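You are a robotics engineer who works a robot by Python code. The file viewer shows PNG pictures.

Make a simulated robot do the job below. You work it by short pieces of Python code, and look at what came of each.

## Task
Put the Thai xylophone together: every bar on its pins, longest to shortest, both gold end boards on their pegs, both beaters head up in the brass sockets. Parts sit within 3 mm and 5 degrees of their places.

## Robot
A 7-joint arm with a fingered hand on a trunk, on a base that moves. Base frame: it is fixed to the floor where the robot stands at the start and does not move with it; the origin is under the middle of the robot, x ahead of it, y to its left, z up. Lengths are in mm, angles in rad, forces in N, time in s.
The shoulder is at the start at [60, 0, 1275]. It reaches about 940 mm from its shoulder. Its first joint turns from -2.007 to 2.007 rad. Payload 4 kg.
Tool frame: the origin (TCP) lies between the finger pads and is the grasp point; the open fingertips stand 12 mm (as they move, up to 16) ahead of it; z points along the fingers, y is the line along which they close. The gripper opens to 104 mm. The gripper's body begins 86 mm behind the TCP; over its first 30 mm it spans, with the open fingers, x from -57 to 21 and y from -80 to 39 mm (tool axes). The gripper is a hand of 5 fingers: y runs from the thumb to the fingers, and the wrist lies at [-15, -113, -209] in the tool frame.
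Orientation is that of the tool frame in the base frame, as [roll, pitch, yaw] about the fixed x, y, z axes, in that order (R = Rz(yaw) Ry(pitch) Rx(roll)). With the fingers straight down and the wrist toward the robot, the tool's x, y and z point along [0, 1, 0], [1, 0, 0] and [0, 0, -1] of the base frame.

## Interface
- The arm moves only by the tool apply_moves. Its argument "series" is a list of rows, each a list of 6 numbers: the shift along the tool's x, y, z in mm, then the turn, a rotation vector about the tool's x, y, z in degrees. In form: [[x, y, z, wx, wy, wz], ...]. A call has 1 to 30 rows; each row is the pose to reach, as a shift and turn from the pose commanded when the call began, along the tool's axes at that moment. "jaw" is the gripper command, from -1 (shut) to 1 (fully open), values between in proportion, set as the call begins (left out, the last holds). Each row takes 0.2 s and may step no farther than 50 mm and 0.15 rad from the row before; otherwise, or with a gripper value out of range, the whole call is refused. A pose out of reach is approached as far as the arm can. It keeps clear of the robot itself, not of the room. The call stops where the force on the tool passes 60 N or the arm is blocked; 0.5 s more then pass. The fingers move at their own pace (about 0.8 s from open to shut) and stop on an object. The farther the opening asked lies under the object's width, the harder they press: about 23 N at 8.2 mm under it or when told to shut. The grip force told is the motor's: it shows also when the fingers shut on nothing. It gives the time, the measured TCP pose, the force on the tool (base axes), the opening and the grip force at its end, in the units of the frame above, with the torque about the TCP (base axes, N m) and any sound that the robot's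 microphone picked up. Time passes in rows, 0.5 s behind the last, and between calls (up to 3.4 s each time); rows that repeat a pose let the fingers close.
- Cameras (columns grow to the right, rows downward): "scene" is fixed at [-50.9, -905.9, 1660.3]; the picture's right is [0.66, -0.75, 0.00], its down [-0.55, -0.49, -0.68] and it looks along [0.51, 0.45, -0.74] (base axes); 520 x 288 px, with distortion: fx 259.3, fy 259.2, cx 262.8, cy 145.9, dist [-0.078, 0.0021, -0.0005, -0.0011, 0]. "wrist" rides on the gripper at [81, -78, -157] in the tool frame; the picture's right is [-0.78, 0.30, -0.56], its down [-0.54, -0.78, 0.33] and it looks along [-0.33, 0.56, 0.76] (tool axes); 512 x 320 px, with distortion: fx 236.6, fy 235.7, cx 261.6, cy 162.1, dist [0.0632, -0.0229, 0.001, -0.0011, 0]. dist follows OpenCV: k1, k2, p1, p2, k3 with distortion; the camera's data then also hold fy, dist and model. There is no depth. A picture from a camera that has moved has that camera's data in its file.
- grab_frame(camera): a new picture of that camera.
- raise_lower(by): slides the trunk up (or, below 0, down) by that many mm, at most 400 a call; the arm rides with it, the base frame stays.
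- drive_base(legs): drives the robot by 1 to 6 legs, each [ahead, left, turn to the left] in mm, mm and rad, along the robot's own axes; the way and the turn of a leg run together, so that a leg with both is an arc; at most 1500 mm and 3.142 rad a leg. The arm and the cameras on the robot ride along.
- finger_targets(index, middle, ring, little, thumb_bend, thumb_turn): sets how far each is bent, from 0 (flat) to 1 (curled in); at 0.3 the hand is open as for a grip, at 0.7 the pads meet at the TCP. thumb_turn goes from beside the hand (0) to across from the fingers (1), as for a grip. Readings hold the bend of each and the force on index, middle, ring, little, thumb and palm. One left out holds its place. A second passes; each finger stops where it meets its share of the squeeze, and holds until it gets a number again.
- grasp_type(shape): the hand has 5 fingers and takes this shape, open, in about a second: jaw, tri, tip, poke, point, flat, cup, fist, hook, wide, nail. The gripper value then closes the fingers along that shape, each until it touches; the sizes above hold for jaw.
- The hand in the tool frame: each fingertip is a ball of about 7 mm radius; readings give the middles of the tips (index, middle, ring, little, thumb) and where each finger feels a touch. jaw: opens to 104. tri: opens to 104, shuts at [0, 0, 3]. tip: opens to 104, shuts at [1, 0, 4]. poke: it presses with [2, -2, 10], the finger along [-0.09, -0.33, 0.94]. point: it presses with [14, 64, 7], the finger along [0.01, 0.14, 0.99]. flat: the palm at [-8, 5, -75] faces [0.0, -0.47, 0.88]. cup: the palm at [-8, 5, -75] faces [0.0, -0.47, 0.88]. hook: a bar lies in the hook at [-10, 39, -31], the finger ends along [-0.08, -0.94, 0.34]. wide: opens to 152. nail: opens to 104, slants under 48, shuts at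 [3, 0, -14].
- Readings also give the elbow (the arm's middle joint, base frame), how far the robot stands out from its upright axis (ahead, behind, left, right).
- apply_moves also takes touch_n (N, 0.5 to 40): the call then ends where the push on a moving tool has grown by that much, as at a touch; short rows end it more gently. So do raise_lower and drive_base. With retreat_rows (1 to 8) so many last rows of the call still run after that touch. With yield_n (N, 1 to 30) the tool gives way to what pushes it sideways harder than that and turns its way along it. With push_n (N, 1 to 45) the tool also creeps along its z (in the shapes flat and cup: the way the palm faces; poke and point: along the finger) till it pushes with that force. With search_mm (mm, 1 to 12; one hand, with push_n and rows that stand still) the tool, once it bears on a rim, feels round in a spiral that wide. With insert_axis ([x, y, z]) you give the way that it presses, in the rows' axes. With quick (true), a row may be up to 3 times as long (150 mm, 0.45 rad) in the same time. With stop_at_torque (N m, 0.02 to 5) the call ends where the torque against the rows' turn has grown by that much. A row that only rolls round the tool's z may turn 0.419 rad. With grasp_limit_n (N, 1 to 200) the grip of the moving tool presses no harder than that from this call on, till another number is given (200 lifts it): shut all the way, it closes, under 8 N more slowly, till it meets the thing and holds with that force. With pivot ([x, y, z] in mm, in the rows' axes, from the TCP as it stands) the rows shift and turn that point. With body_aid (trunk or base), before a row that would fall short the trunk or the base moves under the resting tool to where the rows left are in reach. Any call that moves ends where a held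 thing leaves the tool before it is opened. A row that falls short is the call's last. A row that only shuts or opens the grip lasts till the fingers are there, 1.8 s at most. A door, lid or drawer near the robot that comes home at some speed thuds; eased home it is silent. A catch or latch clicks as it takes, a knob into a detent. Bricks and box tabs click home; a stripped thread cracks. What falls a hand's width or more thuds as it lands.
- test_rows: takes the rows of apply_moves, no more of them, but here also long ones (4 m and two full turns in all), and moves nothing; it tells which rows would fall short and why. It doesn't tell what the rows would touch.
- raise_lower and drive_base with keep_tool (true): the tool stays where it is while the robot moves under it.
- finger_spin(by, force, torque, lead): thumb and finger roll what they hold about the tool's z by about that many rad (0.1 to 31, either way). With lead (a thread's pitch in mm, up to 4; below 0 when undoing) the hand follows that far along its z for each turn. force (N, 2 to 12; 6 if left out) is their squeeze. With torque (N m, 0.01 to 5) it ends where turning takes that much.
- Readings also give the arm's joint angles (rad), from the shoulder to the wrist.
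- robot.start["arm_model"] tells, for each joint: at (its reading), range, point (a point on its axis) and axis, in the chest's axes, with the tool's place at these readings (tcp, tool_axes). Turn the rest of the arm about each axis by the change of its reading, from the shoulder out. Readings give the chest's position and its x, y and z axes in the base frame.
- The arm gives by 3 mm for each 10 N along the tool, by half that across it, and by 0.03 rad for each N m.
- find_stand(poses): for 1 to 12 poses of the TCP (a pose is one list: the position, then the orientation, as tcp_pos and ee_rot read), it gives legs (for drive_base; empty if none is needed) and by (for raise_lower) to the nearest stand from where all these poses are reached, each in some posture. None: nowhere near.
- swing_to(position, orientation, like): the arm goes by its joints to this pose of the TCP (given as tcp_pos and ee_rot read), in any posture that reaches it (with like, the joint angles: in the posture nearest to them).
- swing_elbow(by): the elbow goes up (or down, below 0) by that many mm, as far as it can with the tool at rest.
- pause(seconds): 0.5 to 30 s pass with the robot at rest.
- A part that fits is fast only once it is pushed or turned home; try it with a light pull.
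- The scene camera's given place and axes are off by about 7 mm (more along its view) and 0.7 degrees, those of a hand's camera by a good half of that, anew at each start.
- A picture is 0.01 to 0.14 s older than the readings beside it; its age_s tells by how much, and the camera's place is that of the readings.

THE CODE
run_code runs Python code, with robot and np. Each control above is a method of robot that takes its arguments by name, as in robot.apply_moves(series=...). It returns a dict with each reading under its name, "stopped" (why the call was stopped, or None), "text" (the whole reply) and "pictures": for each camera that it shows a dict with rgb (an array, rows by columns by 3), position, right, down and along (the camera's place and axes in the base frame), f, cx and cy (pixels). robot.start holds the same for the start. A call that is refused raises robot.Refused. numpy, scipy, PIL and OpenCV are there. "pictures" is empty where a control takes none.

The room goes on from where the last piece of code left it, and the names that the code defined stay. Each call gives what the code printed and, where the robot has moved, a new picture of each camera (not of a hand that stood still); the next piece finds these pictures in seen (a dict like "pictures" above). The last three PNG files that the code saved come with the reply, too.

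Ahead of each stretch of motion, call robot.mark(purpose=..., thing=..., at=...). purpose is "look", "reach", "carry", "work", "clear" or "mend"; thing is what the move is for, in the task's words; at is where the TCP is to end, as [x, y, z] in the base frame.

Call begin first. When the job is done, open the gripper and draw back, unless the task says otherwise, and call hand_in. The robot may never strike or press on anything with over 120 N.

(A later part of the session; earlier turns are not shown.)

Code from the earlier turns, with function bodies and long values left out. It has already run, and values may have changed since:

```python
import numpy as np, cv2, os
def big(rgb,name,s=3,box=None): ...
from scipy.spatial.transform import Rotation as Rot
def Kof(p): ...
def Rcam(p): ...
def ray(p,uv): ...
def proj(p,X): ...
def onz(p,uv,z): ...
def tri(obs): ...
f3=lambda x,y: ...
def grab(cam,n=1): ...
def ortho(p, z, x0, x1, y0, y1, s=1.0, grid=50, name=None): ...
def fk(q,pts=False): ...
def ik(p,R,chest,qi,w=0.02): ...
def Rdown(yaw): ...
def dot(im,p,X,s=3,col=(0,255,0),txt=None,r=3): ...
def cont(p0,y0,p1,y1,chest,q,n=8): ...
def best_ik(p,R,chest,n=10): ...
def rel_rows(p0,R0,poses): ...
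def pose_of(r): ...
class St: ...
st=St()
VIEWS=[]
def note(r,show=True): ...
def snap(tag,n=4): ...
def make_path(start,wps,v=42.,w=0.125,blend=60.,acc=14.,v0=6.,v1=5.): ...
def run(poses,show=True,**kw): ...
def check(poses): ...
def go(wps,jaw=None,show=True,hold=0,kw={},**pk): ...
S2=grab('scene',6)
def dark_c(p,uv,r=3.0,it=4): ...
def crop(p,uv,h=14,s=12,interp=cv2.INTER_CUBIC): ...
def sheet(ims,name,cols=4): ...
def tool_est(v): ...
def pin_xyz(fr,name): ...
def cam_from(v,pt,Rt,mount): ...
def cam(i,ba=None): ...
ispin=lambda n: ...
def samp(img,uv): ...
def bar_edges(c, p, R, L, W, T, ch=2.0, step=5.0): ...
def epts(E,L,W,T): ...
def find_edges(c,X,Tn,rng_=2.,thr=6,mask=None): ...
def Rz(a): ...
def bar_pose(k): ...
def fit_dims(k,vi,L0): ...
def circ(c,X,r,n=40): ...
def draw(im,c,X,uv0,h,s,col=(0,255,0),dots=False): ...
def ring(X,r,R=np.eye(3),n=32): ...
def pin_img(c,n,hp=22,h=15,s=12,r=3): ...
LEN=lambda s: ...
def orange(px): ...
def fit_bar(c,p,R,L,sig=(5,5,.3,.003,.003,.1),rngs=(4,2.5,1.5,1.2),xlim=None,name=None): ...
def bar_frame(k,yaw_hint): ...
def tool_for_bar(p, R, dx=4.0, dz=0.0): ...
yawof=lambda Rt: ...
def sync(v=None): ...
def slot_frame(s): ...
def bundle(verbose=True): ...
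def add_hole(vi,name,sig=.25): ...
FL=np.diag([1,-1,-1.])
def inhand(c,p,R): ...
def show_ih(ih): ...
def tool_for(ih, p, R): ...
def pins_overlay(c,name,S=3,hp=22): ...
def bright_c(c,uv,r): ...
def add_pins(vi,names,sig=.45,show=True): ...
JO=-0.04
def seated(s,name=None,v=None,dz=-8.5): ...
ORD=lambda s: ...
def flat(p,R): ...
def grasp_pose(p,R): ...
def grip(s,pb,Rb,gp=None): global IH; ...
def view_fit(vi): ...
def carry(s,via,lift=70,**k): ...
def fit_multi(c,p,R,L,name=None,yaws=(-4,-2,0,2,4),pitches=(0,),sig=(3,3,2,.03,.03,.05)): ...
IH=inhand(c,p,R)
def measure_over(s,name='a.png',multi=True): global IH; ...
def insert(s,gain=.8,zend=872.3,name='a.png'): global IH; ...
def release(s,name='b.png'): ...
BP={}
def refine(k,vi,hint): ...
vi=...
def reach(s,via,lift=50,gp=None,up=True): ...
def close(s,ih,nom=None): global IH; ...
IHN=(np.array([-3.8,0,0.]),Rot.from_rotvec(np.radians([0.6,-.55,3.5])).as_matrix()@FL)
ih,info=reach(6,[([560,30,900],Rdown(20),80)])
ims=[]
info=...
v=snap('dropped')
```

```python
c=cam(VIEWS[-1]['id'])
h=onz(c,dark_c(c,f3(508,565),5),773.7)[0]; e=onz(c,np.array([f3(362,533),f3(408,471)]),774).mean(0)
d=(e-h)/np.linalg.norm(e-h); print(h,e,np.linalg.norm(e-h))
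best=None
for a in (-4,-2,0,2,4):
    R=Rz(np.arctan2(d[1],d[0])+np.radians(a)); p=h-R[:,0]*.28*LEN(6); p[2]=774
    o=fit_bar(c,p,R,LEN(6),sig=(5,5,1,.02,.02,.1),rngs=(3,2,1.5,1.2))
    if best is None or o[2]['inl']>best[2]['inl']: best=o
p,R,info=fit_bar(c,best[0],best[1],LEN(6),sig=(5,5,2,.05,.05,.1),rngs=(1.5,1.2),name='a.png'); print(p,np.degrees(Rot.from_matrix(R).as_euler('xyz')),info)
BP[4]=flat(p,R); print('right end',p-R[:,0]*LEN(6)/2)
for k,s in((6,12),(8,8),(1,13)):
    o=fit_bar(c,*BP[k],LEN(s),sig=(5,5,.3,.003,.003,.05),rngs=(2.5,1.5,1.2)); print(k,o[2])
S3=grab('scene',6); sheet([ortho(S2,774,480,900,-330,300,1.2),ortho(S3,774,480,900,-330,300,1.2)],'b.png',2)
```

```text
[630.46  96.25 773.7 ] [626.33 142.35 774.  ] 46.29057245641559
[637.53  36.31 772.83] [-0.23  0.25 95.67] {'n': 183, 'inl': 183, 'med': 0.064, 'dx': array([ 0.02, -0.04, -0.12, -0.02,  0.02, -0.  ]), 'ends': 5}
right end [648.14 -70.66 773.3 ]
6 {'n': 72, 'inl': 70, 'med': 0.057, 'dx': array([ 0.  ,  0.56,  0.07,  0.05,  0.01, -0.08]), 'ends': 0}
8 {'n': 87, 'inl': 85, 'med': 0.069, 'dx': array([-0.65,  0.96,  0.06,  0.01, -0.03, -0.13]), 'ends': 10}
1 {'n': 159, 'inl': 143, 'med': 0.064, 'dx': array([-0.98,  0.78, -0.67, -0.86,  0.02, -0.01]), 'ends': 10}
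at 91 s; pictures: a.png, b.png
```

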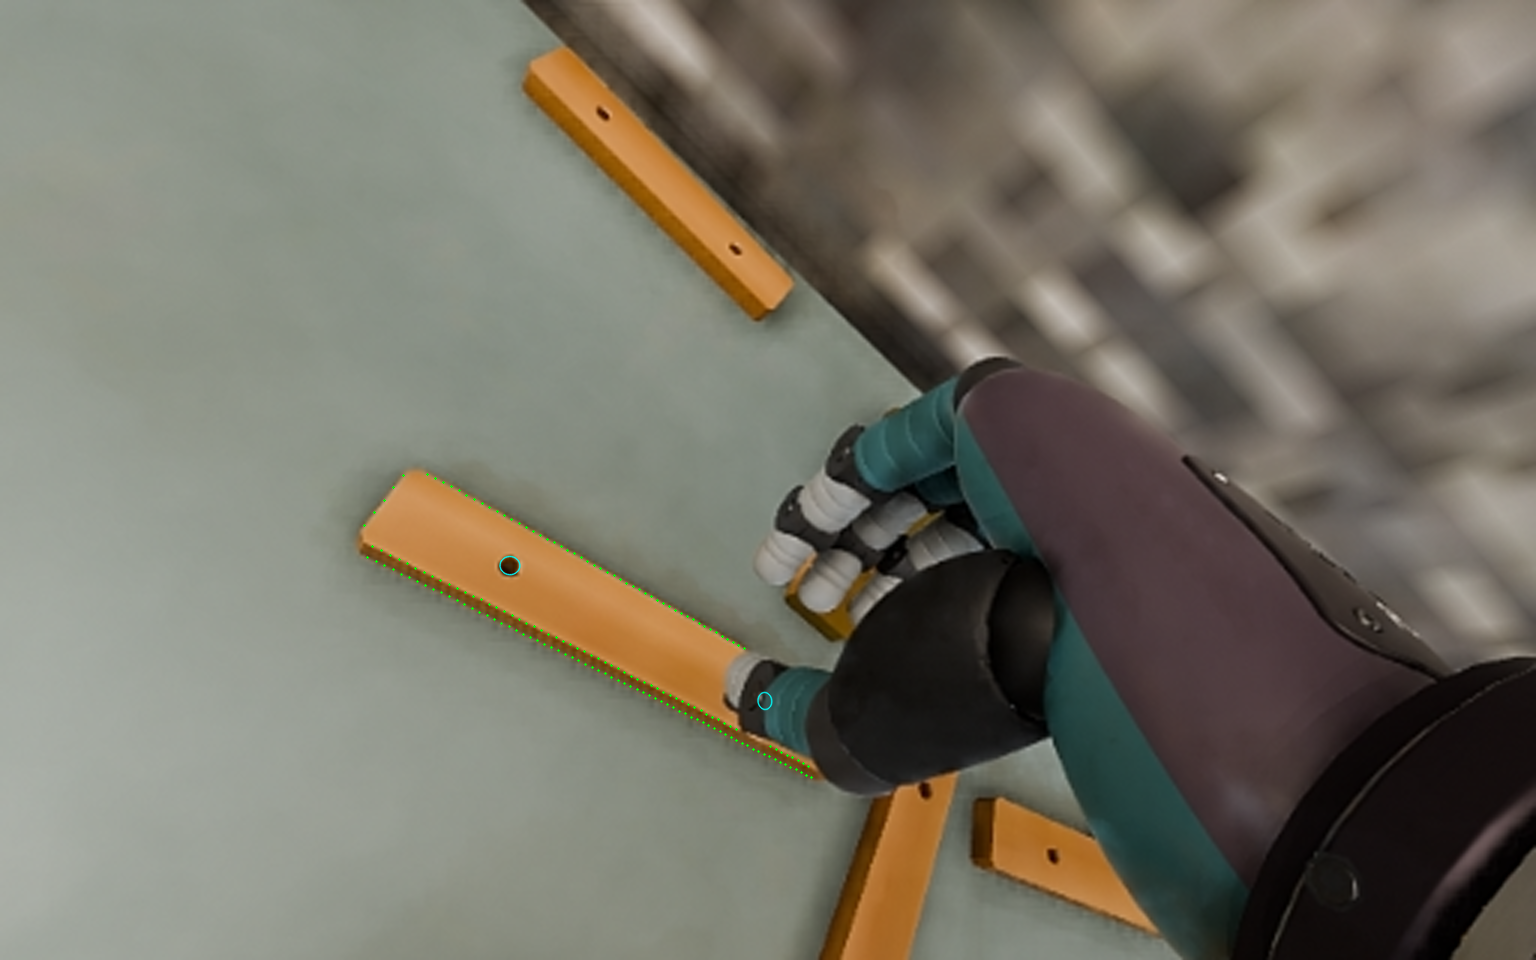

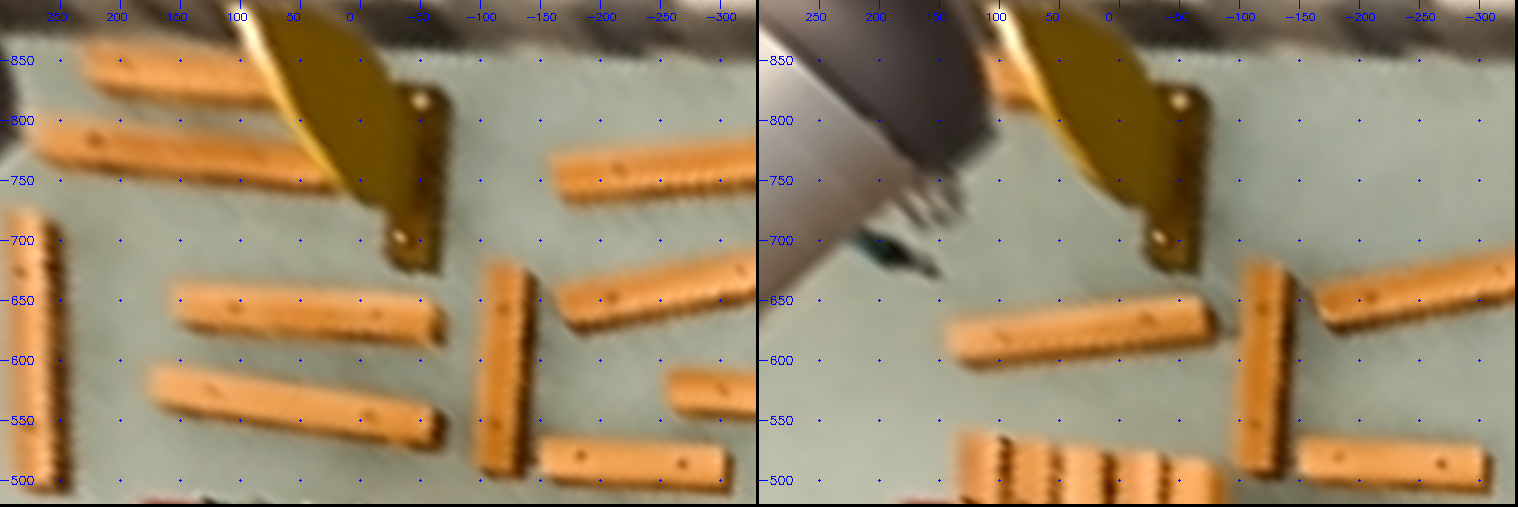

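```python
IH0=(np.array([-3.6,-.3,-2.3]),Rot.from_rotvec(np.radians([0,0,3.0])).as_matrix()@FL)
sync(); pg,Rg=grasp_pose(*BP[4])
robot.mark(purpose='mend',thing='6th bar (fallen)',at=list(map(float,pg)))
r=go([(pg+[0,0,60],Rg,40),(pg,Rg)],jaw=JO,v1=3.,acc=12.)
v=snap('at6b'); c=cam(v['id'])
p,R,info=fit_bar(c,*BP[4],LEN(6),sig=(5,5,2,.005,.005,.1),rngs=(5,3,2,1.5,1.2)); ih=inhand(c,p,R); print('bar in tool',show_ih(ih),info['inl'],info['n'],info['ends'])
old=[x for x in VIEWS if x['tag']=='at6'][0]
sheet([crop(old,(185,160),70,5),crop(v,(185,160),70,5),crop(old,(202,167),14,20),crop(v,(202,167),14,20)],'a.png',2)
```

```text
t 92.4 tcp [636.3  38.9 772.5] rot [3.141, 0.001, 1.722] F [0.0, -1.5, -0.1] T [0.0, 0.02, 0.0] w 47.6 gf 0.0 stop None
   q [0.422, 1.944, 1.075, 1.48, 0.44, -0.902, -1.614] elbow [425.8, -281.8, 1147.8] ff [0.1, 0.0, 0.1, 0.1, 0.0, 0.1] chest [72.2, -149.2, 1276.5]
    ["joints allow a turn about the tool's z of: [0.0, -2.618]"]
bar in tool [-3.36  1.   -1.06 -0.09 -0.23  3.03] 153 157 10
at 92 s; pictures: scene, wrist, a.png
```

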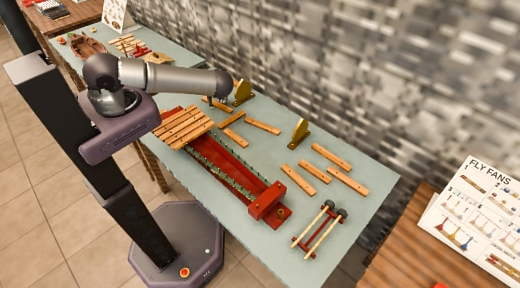

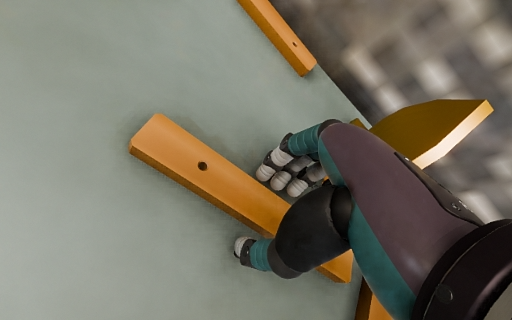

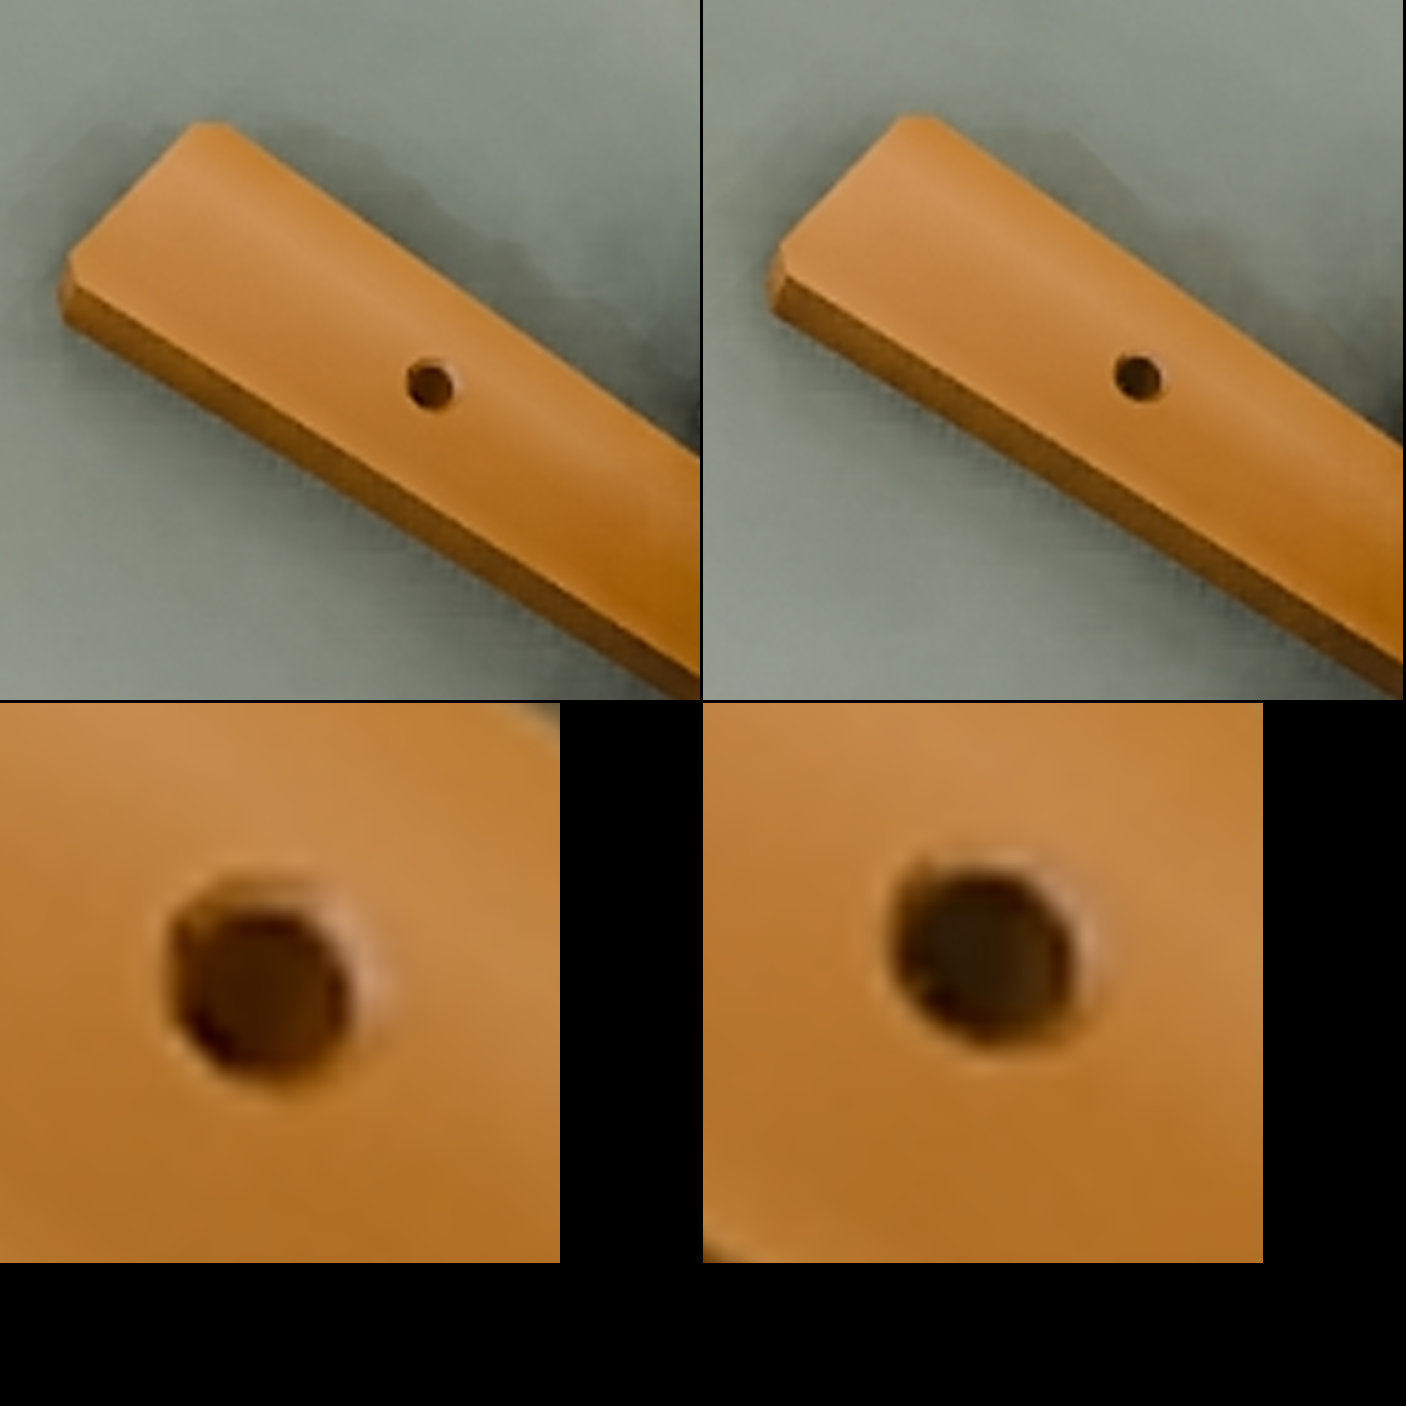

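```python
JC=-1.
def close(s,ih,nom=None,zt=-1.8):
    global IH
    dz=float(np.clip(ih[0][2]-zt,0,2.0)) if nom is None else 0.
    r=run([(st.cmd[0]-[0,0,dz],st.cmd[1])]*2,show=False,jaw=JC); print('grip',r['grip_width'],r['gripper_force'],r['finger forces'],r['wrist_force'],r['bend'],[x for x in r['text'].split('\n') if x.startswith('touch')])
    v=snap(f'grip{s}'); assert 18<r['grip_width']<34
    nom=nom or IHN
    IH=(np.array([ih[0][0],nom[0][1],ih[0][2]-dz]),nom[1])
    c=cam(v['id']); pt,Rt=c['tool']
    p,R,info=fit_multi(c,pt+Rt@IH[0],Rt@IH[1],LEN(s),'a.png',yaws=(-6,-4,-2,0,2,4)); print('gripped',show_ih(inhand(c,p,R)),info['inl'],info['n'])
    return inhand(c,p,R)
close(6,ih); print(st.r['fingertips'])
```

```text
grip 28.0 23.0 [13.0, 3.8, 2.9, 0.1, 17.9, 0.0] [-0.2, 0.0, 1.6] [0.6, 0.61, 0.62, 0.65, 0.58, 1.0] ['touch: [[7.3, 17.3, 5.3], [-9.7, 13.7, 2.6], [-27.7, 12.3, 0.2], -, [1.4, -16.8, 3.3]]']
gripped [-2.87 -1.03 -1.94  0.46 -0.25  4.78] 145 151
[[5.3, 19.7, 3.7], [-11.2, 20.3, 3.2], [-26.8, 18.0, -0.6], [-42.0, 17.1, -13.4], [1.0, -22.0, 3.3]]
at 94 s; pictures: scene, wrist, a.png
```

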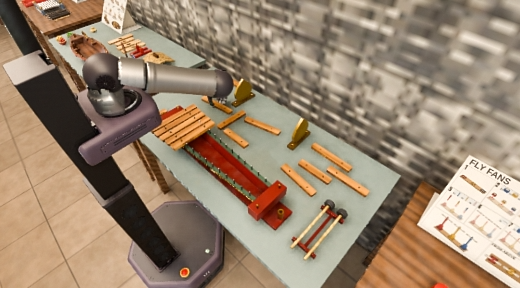

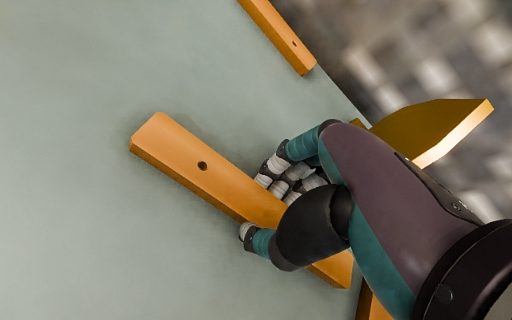

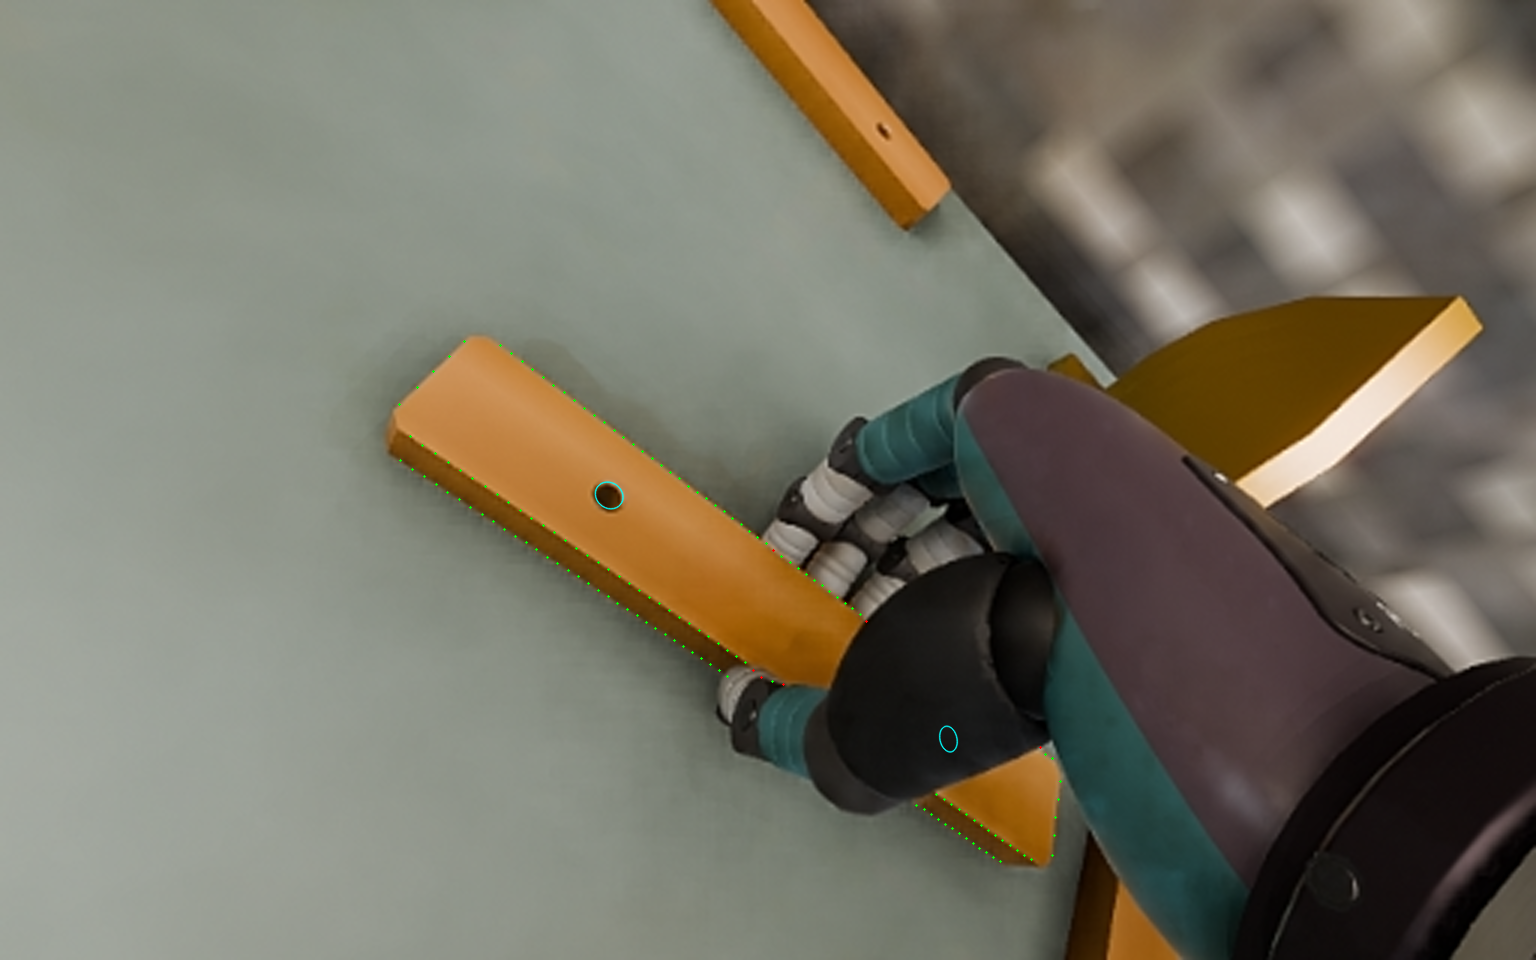

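```python
def carry(s,via,lift=70,zh=24,**k):
    sync(); ps,Rs=slot_frame(s); ph,Rh=tool_for(IH,ps+[0,0,zh],Rs)
    robot.mark(purpose='carry',thing=ORD(s),at=list(map(float,ph-[0,0,20])))
    r=go(([(st.cmd[0]+[0,0,lift],st.cmd[1],45)] if lift else [])+via+[(ph+[0,0,26],Rh,26),(ph,Rh)],v=34,w=.11,acc=8,v0=4,v1=4,**k)
    assert not r['stopped']
IH=(np.array([-3.4,-1,-1.5]),IH[1])
carry(6,[([530,-5,915],Rdown(25),80)],lift=100)
info=measure_over(6,'c.png'); print(st.r['fingertips'])
```

```text
t 99.3 tcp [ 356.3 -174.8  889.2] rot [3.128, -0.011, -3.12] F [-0.4, -0.3, 0.2] T [0.01, -0.01, -0.01] w 23.3 gf 22.5 stop None
   q [0.969, 1.154, 0.428, 2.145, 0.253, 0.356, -2.539] elbow [311.2, -415.0, 1420.0] ff [12.0, 5.0, 4.9, 0.0, 22.4, 0.0] chest [71.2, -150.2, 1277.2]
    ['touch: [[5.8, 16.3, 3.9], [-10.3, 14.9, 4.1], [-28.5, 13.4, 0.1], -, [0.1, -15.3, 3.3]]', "joints allow a turn about the tool's z of: [0.873, -3.665]"]
view corr [ 0.52  0.73 -0.63 -0.1  -0.14  0.4 ] res [-0.64  0.51  0.22  0.01  0.07 -0.02  0.08 -0.35]
in hand [-3.63 -0.21 -1.5   0.23 -1.14  4.45] 132 138 10 0.72
bar off [ 0.25  0.8  22.13  0.56 -0.53 -0.84]
[[5.0, 19.7, 3.3], [-11.2, 20.6, 4.5], [-27.7, 18.4, -0.5], [-42.0, 17.1, -13.4], [0.5, -21.2, 3.0]]
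at 99 s; pictures: scene, wrist, c.png
```

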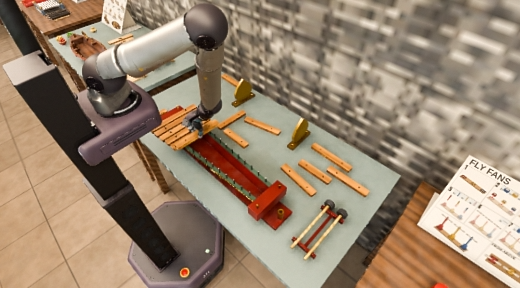

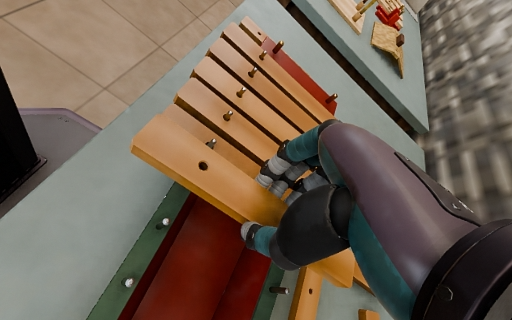

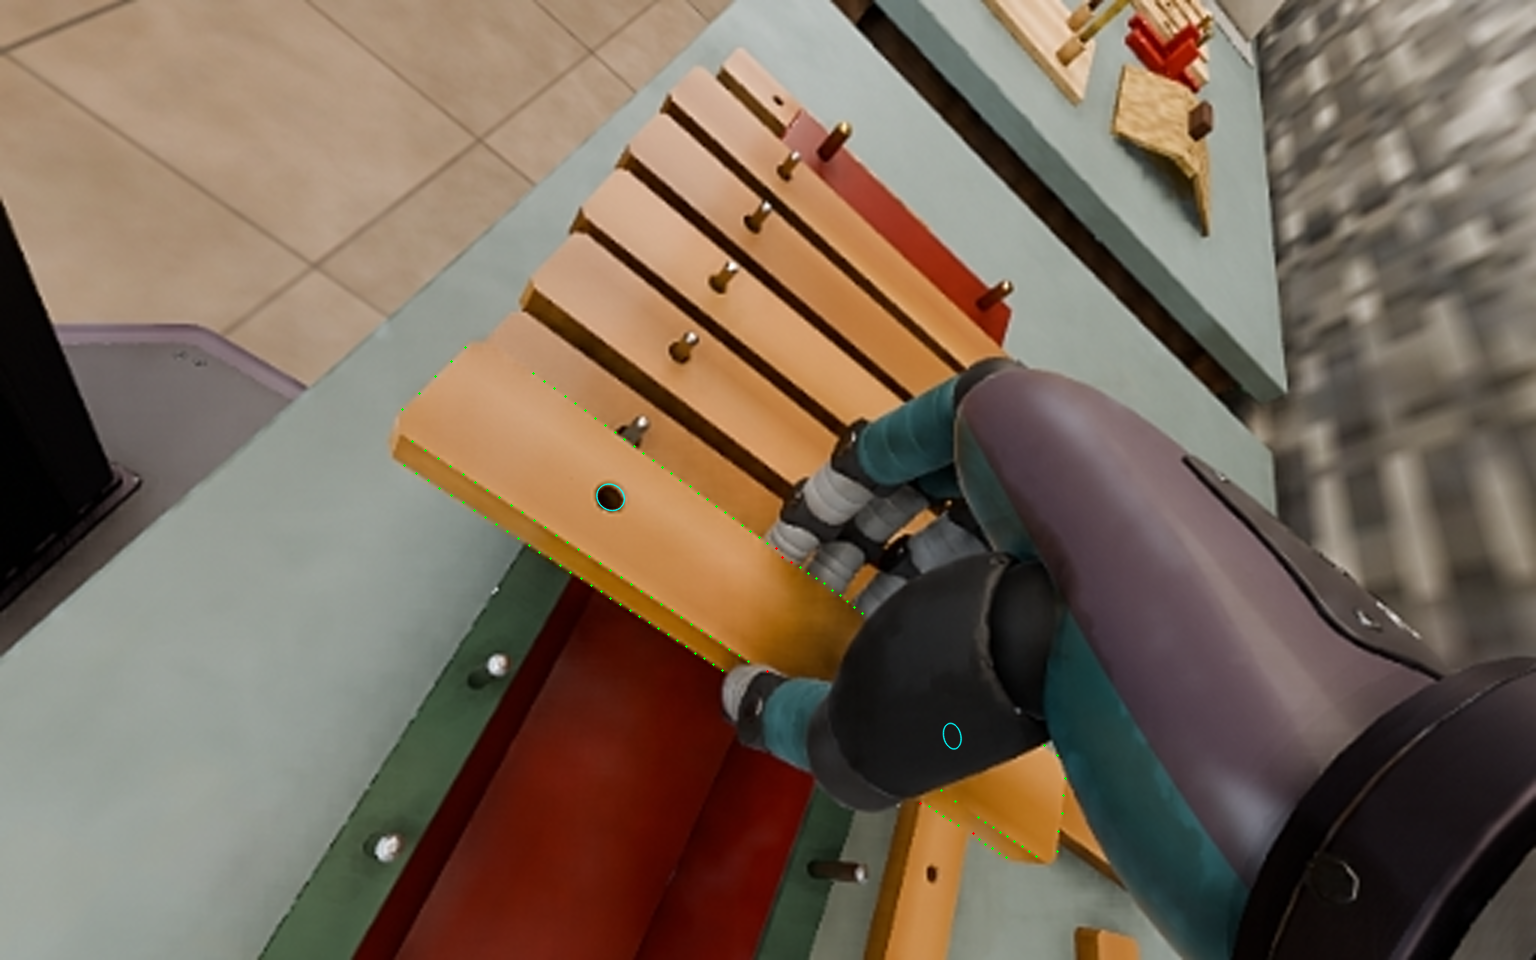

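```python
IHN=(np.array([-3.6,-.3,-1.5]),Rot.from_rotvec(np.radians([0.3,-.9,4.2])).as_matrix()@FL)
def drive(dx,dy,**k):
    r=note(robot.drive_base(legs=[[dx,dy,0]],**k)); print(r['robot x, y, heading']); v=snap('drive'); sync(); return r
assert insert(6,gain=.9,zend=871.8)
assert release(6)
sync(); go([(st.cmd[0]+[0,0,55],st.cmd[1])],show=False)
pg,Rg=grasp_pose(*BP[11]); robot.mark(purpose='reach',thing=ORD(7),at=list(map(float,pg)))
drive(0,-280)
vi=VIEWS[-1]['id']; add_pins(vi,['n12','n13','n14','n15','n11','n10','n9','f13','f14','f12']); view_fit(vi); pins_overlay(cam(vi),'c.png')
```

```text
insert [356.0, -174.9, 875.1] F [-1.2, -1.1, -1.8] T [0.01, 0.02, -0.04] [12.5, 4.7, 3.5, 0.0, 21.6, 0.1] stopped in row 5: the force on the tool changed by as much as was asked; the commanded pose now lies on the row's line, as far along as the tool got
in hand [-3.69 -0.09 -1.66  0.54 -1.85  4.17] 131 139
bar off [ 1.28  0.71  8.71 -0.03 -0.82 -0.17]
Traceback (most recent call last):
  File "code36", line 5, in <module>
    assert insert(6,gain=.9,zend=871.8)
           ~~~~~~^^^^^^^^^^^^^^^^^^^^^^
AssertionError
at 101 s; pictures: scene, wrist, a.png
```

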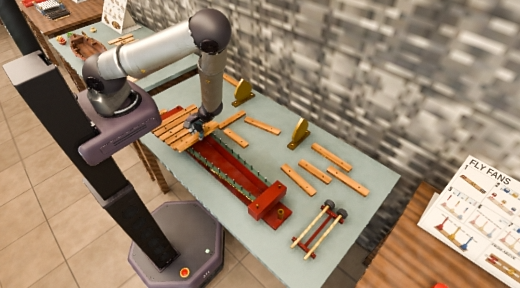

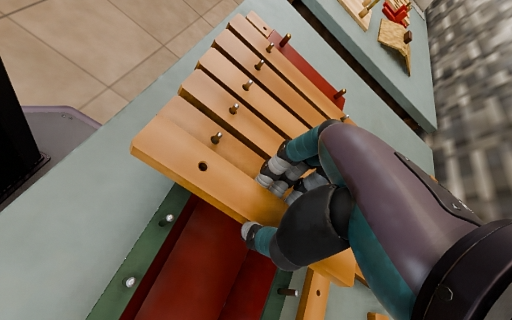

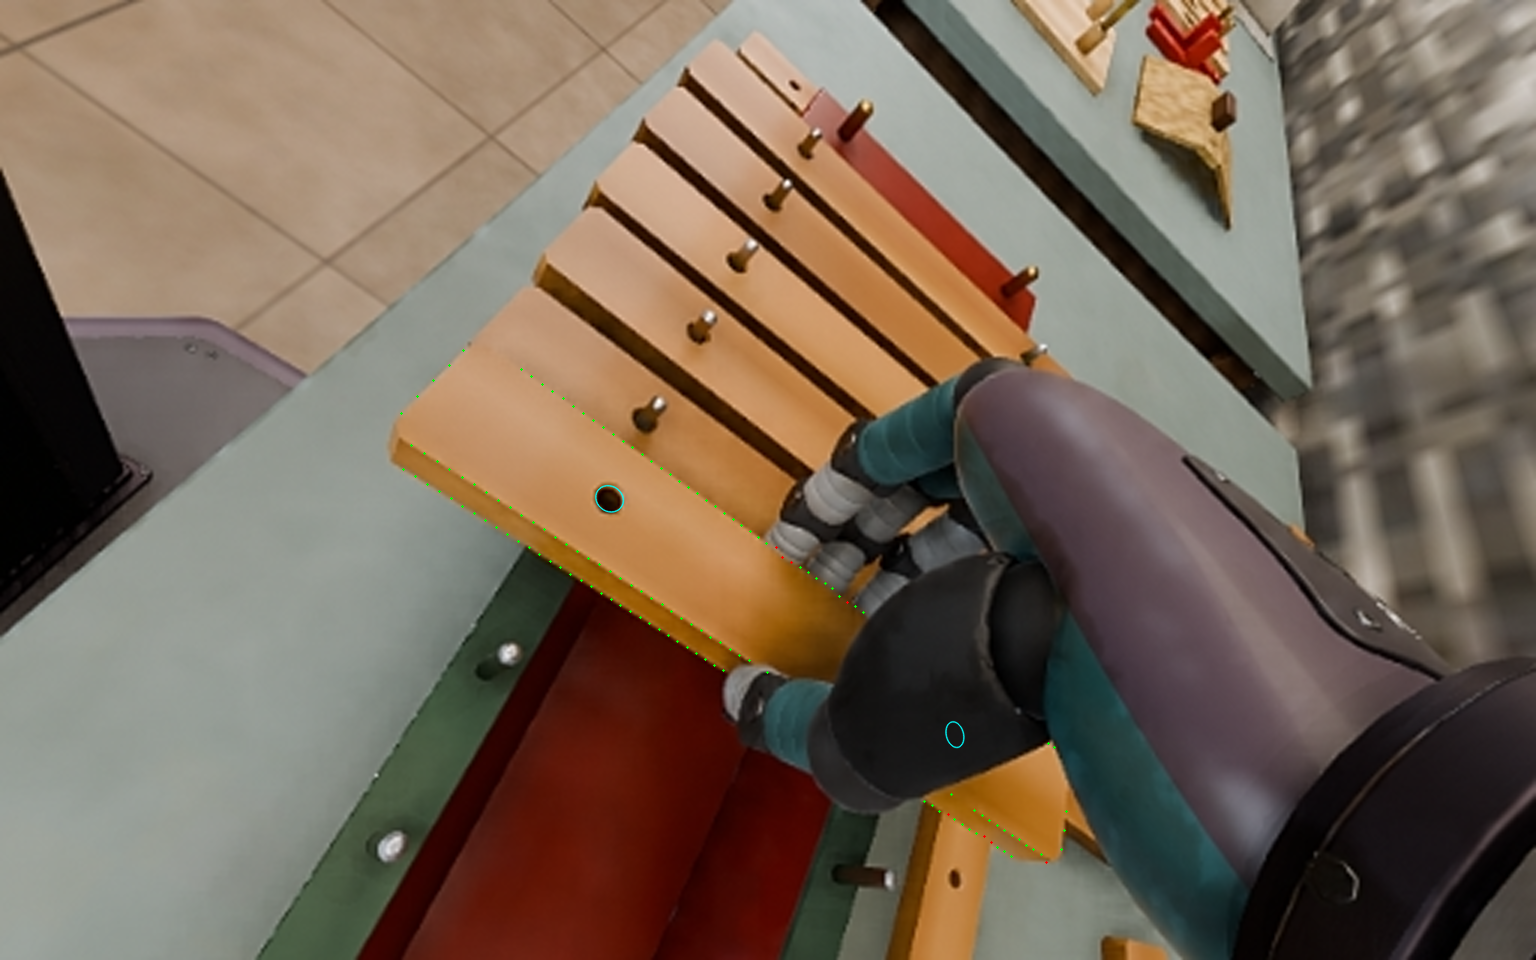

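```python
vi=VIEWS[-1]['id']; add_pins(vi,['n5','n4','n7','n8','f7'],show=False); view_fit(vi)
c=cam(vi); pt,Rt=c['tool']; p,R,info=fit_bar(c,pt+Rt@IH[0],Rt@IH[1],LEN(6),sig=(3,3,3,.03,.03,.05),rngs=(3,2,1.5,1.2)); IH=inhand(c,p,R)
ps,Rs=slot_frame(6); print(p-ps,np.degrees(Rot.from_matrix(R@Rs.T).as_rotvec()))
ok=insert(6,gain=.7,zend=871.8); print(ok)
if ok: print(release(6))
```

```text
view corr [-0.4   0.6  -0.03 -0.16 -0.19  0.36] res [-0.33  0.07 -0.07  0.09  0.   -0.05 -0.04 -0.01  0.42 -0.29]
[0.87 1.32 8.68] [-0.04 -0.83 -0.15]
insert [354.8, -175.7, 873.7] F [-0.2, 0.0, -0.6] T [0.01, 0.01, 0.02] [12.7, 5.0, 3.7, 0.0, 21.5, 0.0] None
in hand [-3.74 -0.03 -1.69  0.58 -2.11  4.04] 133 140
bar off [-0.55  0.09  6.45 -0.46 -0.65  0.45]
True
release [0.4, 0.5, -0.2] [0.0, 0.0, 0.1, 0.1, 0.0, 0.1] []
slot 6 off [-0.19 -0.86 -9.23] [-0.07 -0.19 -0.19] 147 154
True
at 103 s; pictures: scene, wrist, a.png, b.png
```

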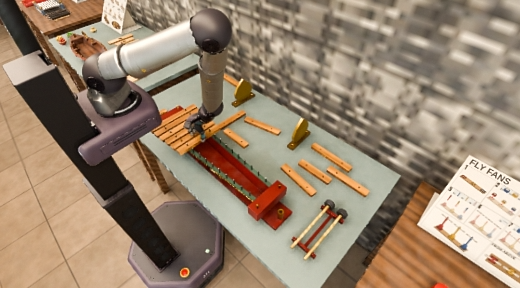

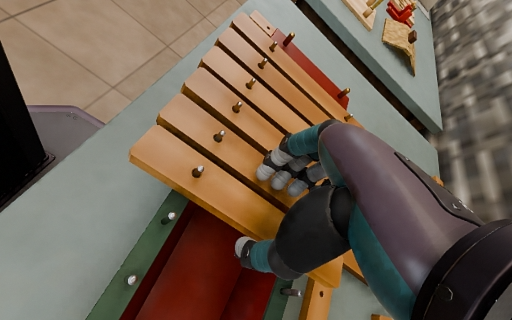

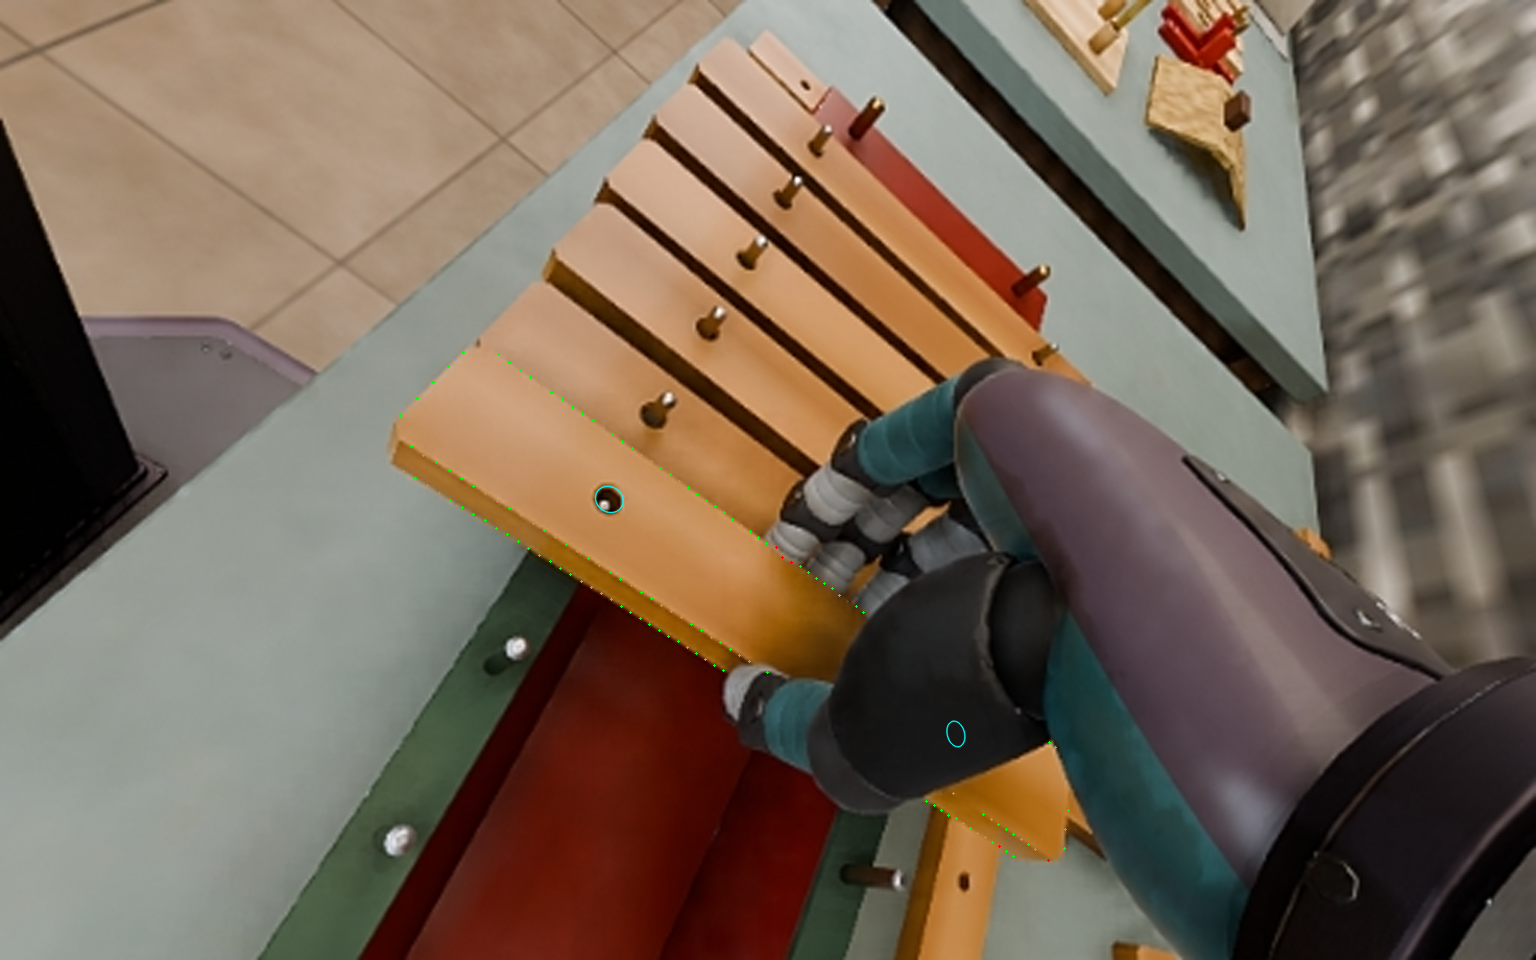

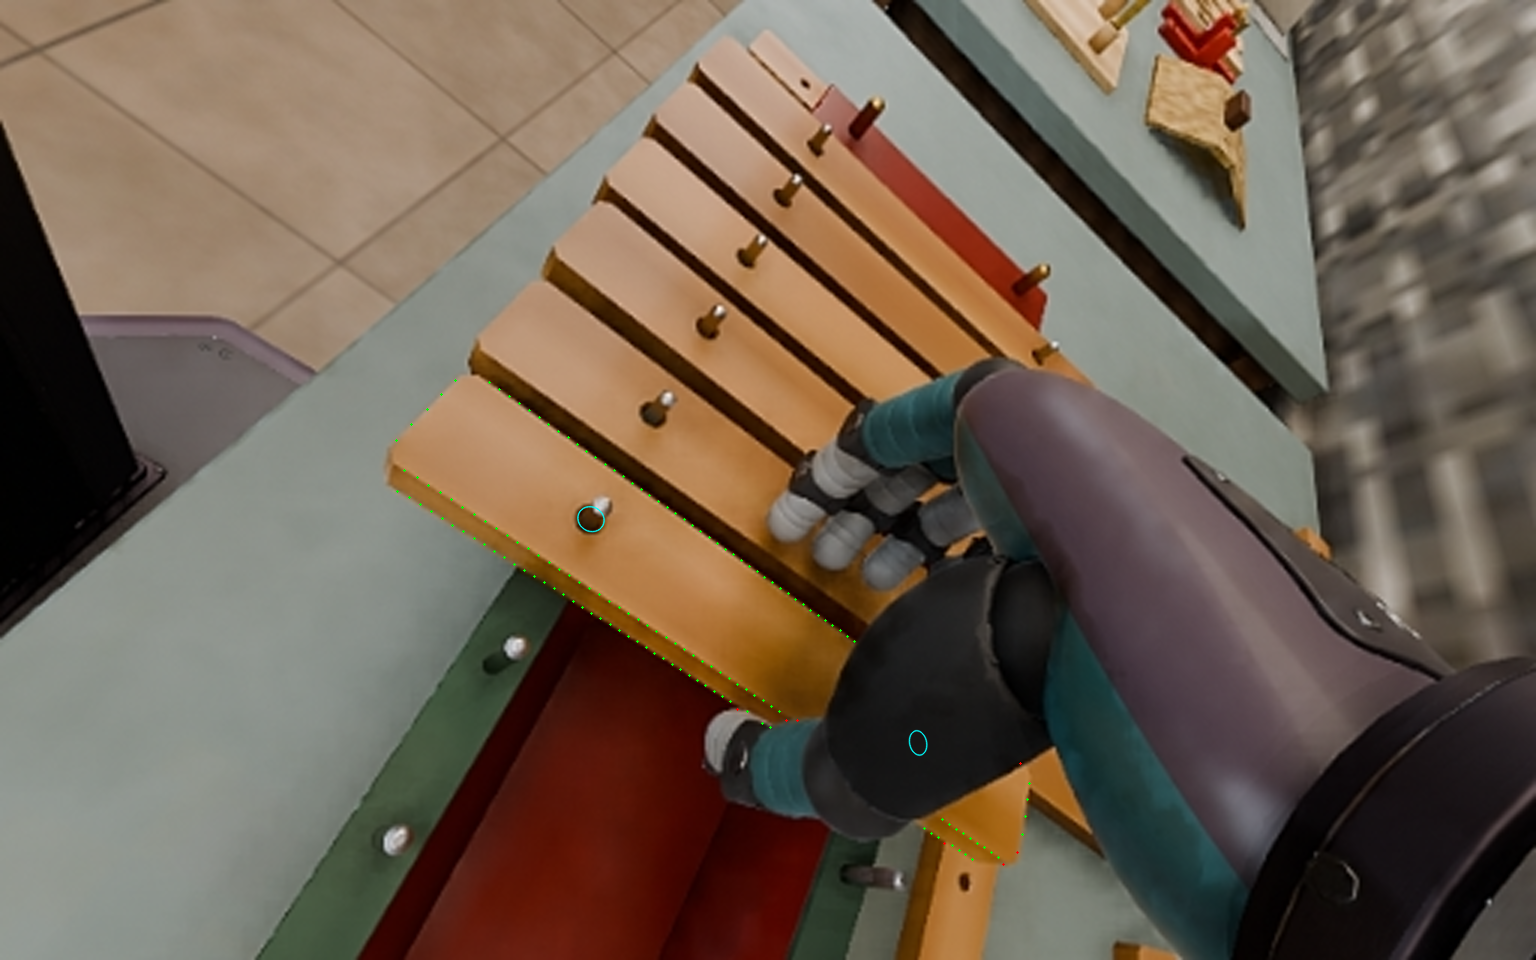

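```python
sync(); go([(st.cmd[0]+[0,0,55],st.cmd[1])],show=False)
pg,Rg=grasp_pose(*BP[11]); robot.mark(purpose='reach',thing=ORD(7),at=list(map(float,pg)))
drive(0,-280)
vi=VIEWS[-1]['id']; add_pins(vi,['n12','n13','n14','n15','n11','n10','n9','n8','n7','f14','f15']); view_fit(vi); pins_overlay(cam(vi),'c.png')
```

```text
t 106.6 tcp [ 355.8 -457.7  928.7] rot [3.134, -0.027, -3.102] F [1.1, 0.4, 0.6] T [0.03, -0.02, -0.01] w 49.1 gf 0.0 stop None
   q [0.96, 1.016, 0.456, 2.197, 0.248, 0.433, -2.468] elbow [303.1, -678.6, 1459.3] ff [0.1, 0.1, 0.0, 0.0, 0.1, 0.0] chest [71.4, -433.0, 1276.1]
[73.4, -432.9, -0.004]
41 {'n12': array([-0.49, -0.29]), 'n13': array([ 0.1 , -0.15]), 'n14': array([ 0.04, -0.46]), 'n15': array([-0.64,  0.18]), 'n11': array([-0.33, -0.11]), 'n10': array([ 0.13, -0.34]), 'n9': array([ 0.05, -0.22]), 'n8': array([ 0.1 , -0.39]), 'n7': array([ 0.03, -0.13]), 'f14': array([-0.3 , -0.41])}
view corr [ 0.27  0.   -0.2  -0.19 -0.12  0.17] res [ 0.35  0.05 -0.28 -0.08 -0.28  0.24  0.31 -0.36  0.22 -0.13 -0.21  0.1  -0.11 -0.01 -0.15  0.15 -0.06 -0.1   0.16  0.28]
at 107 s; pictures: scene, wrist, c.png
```

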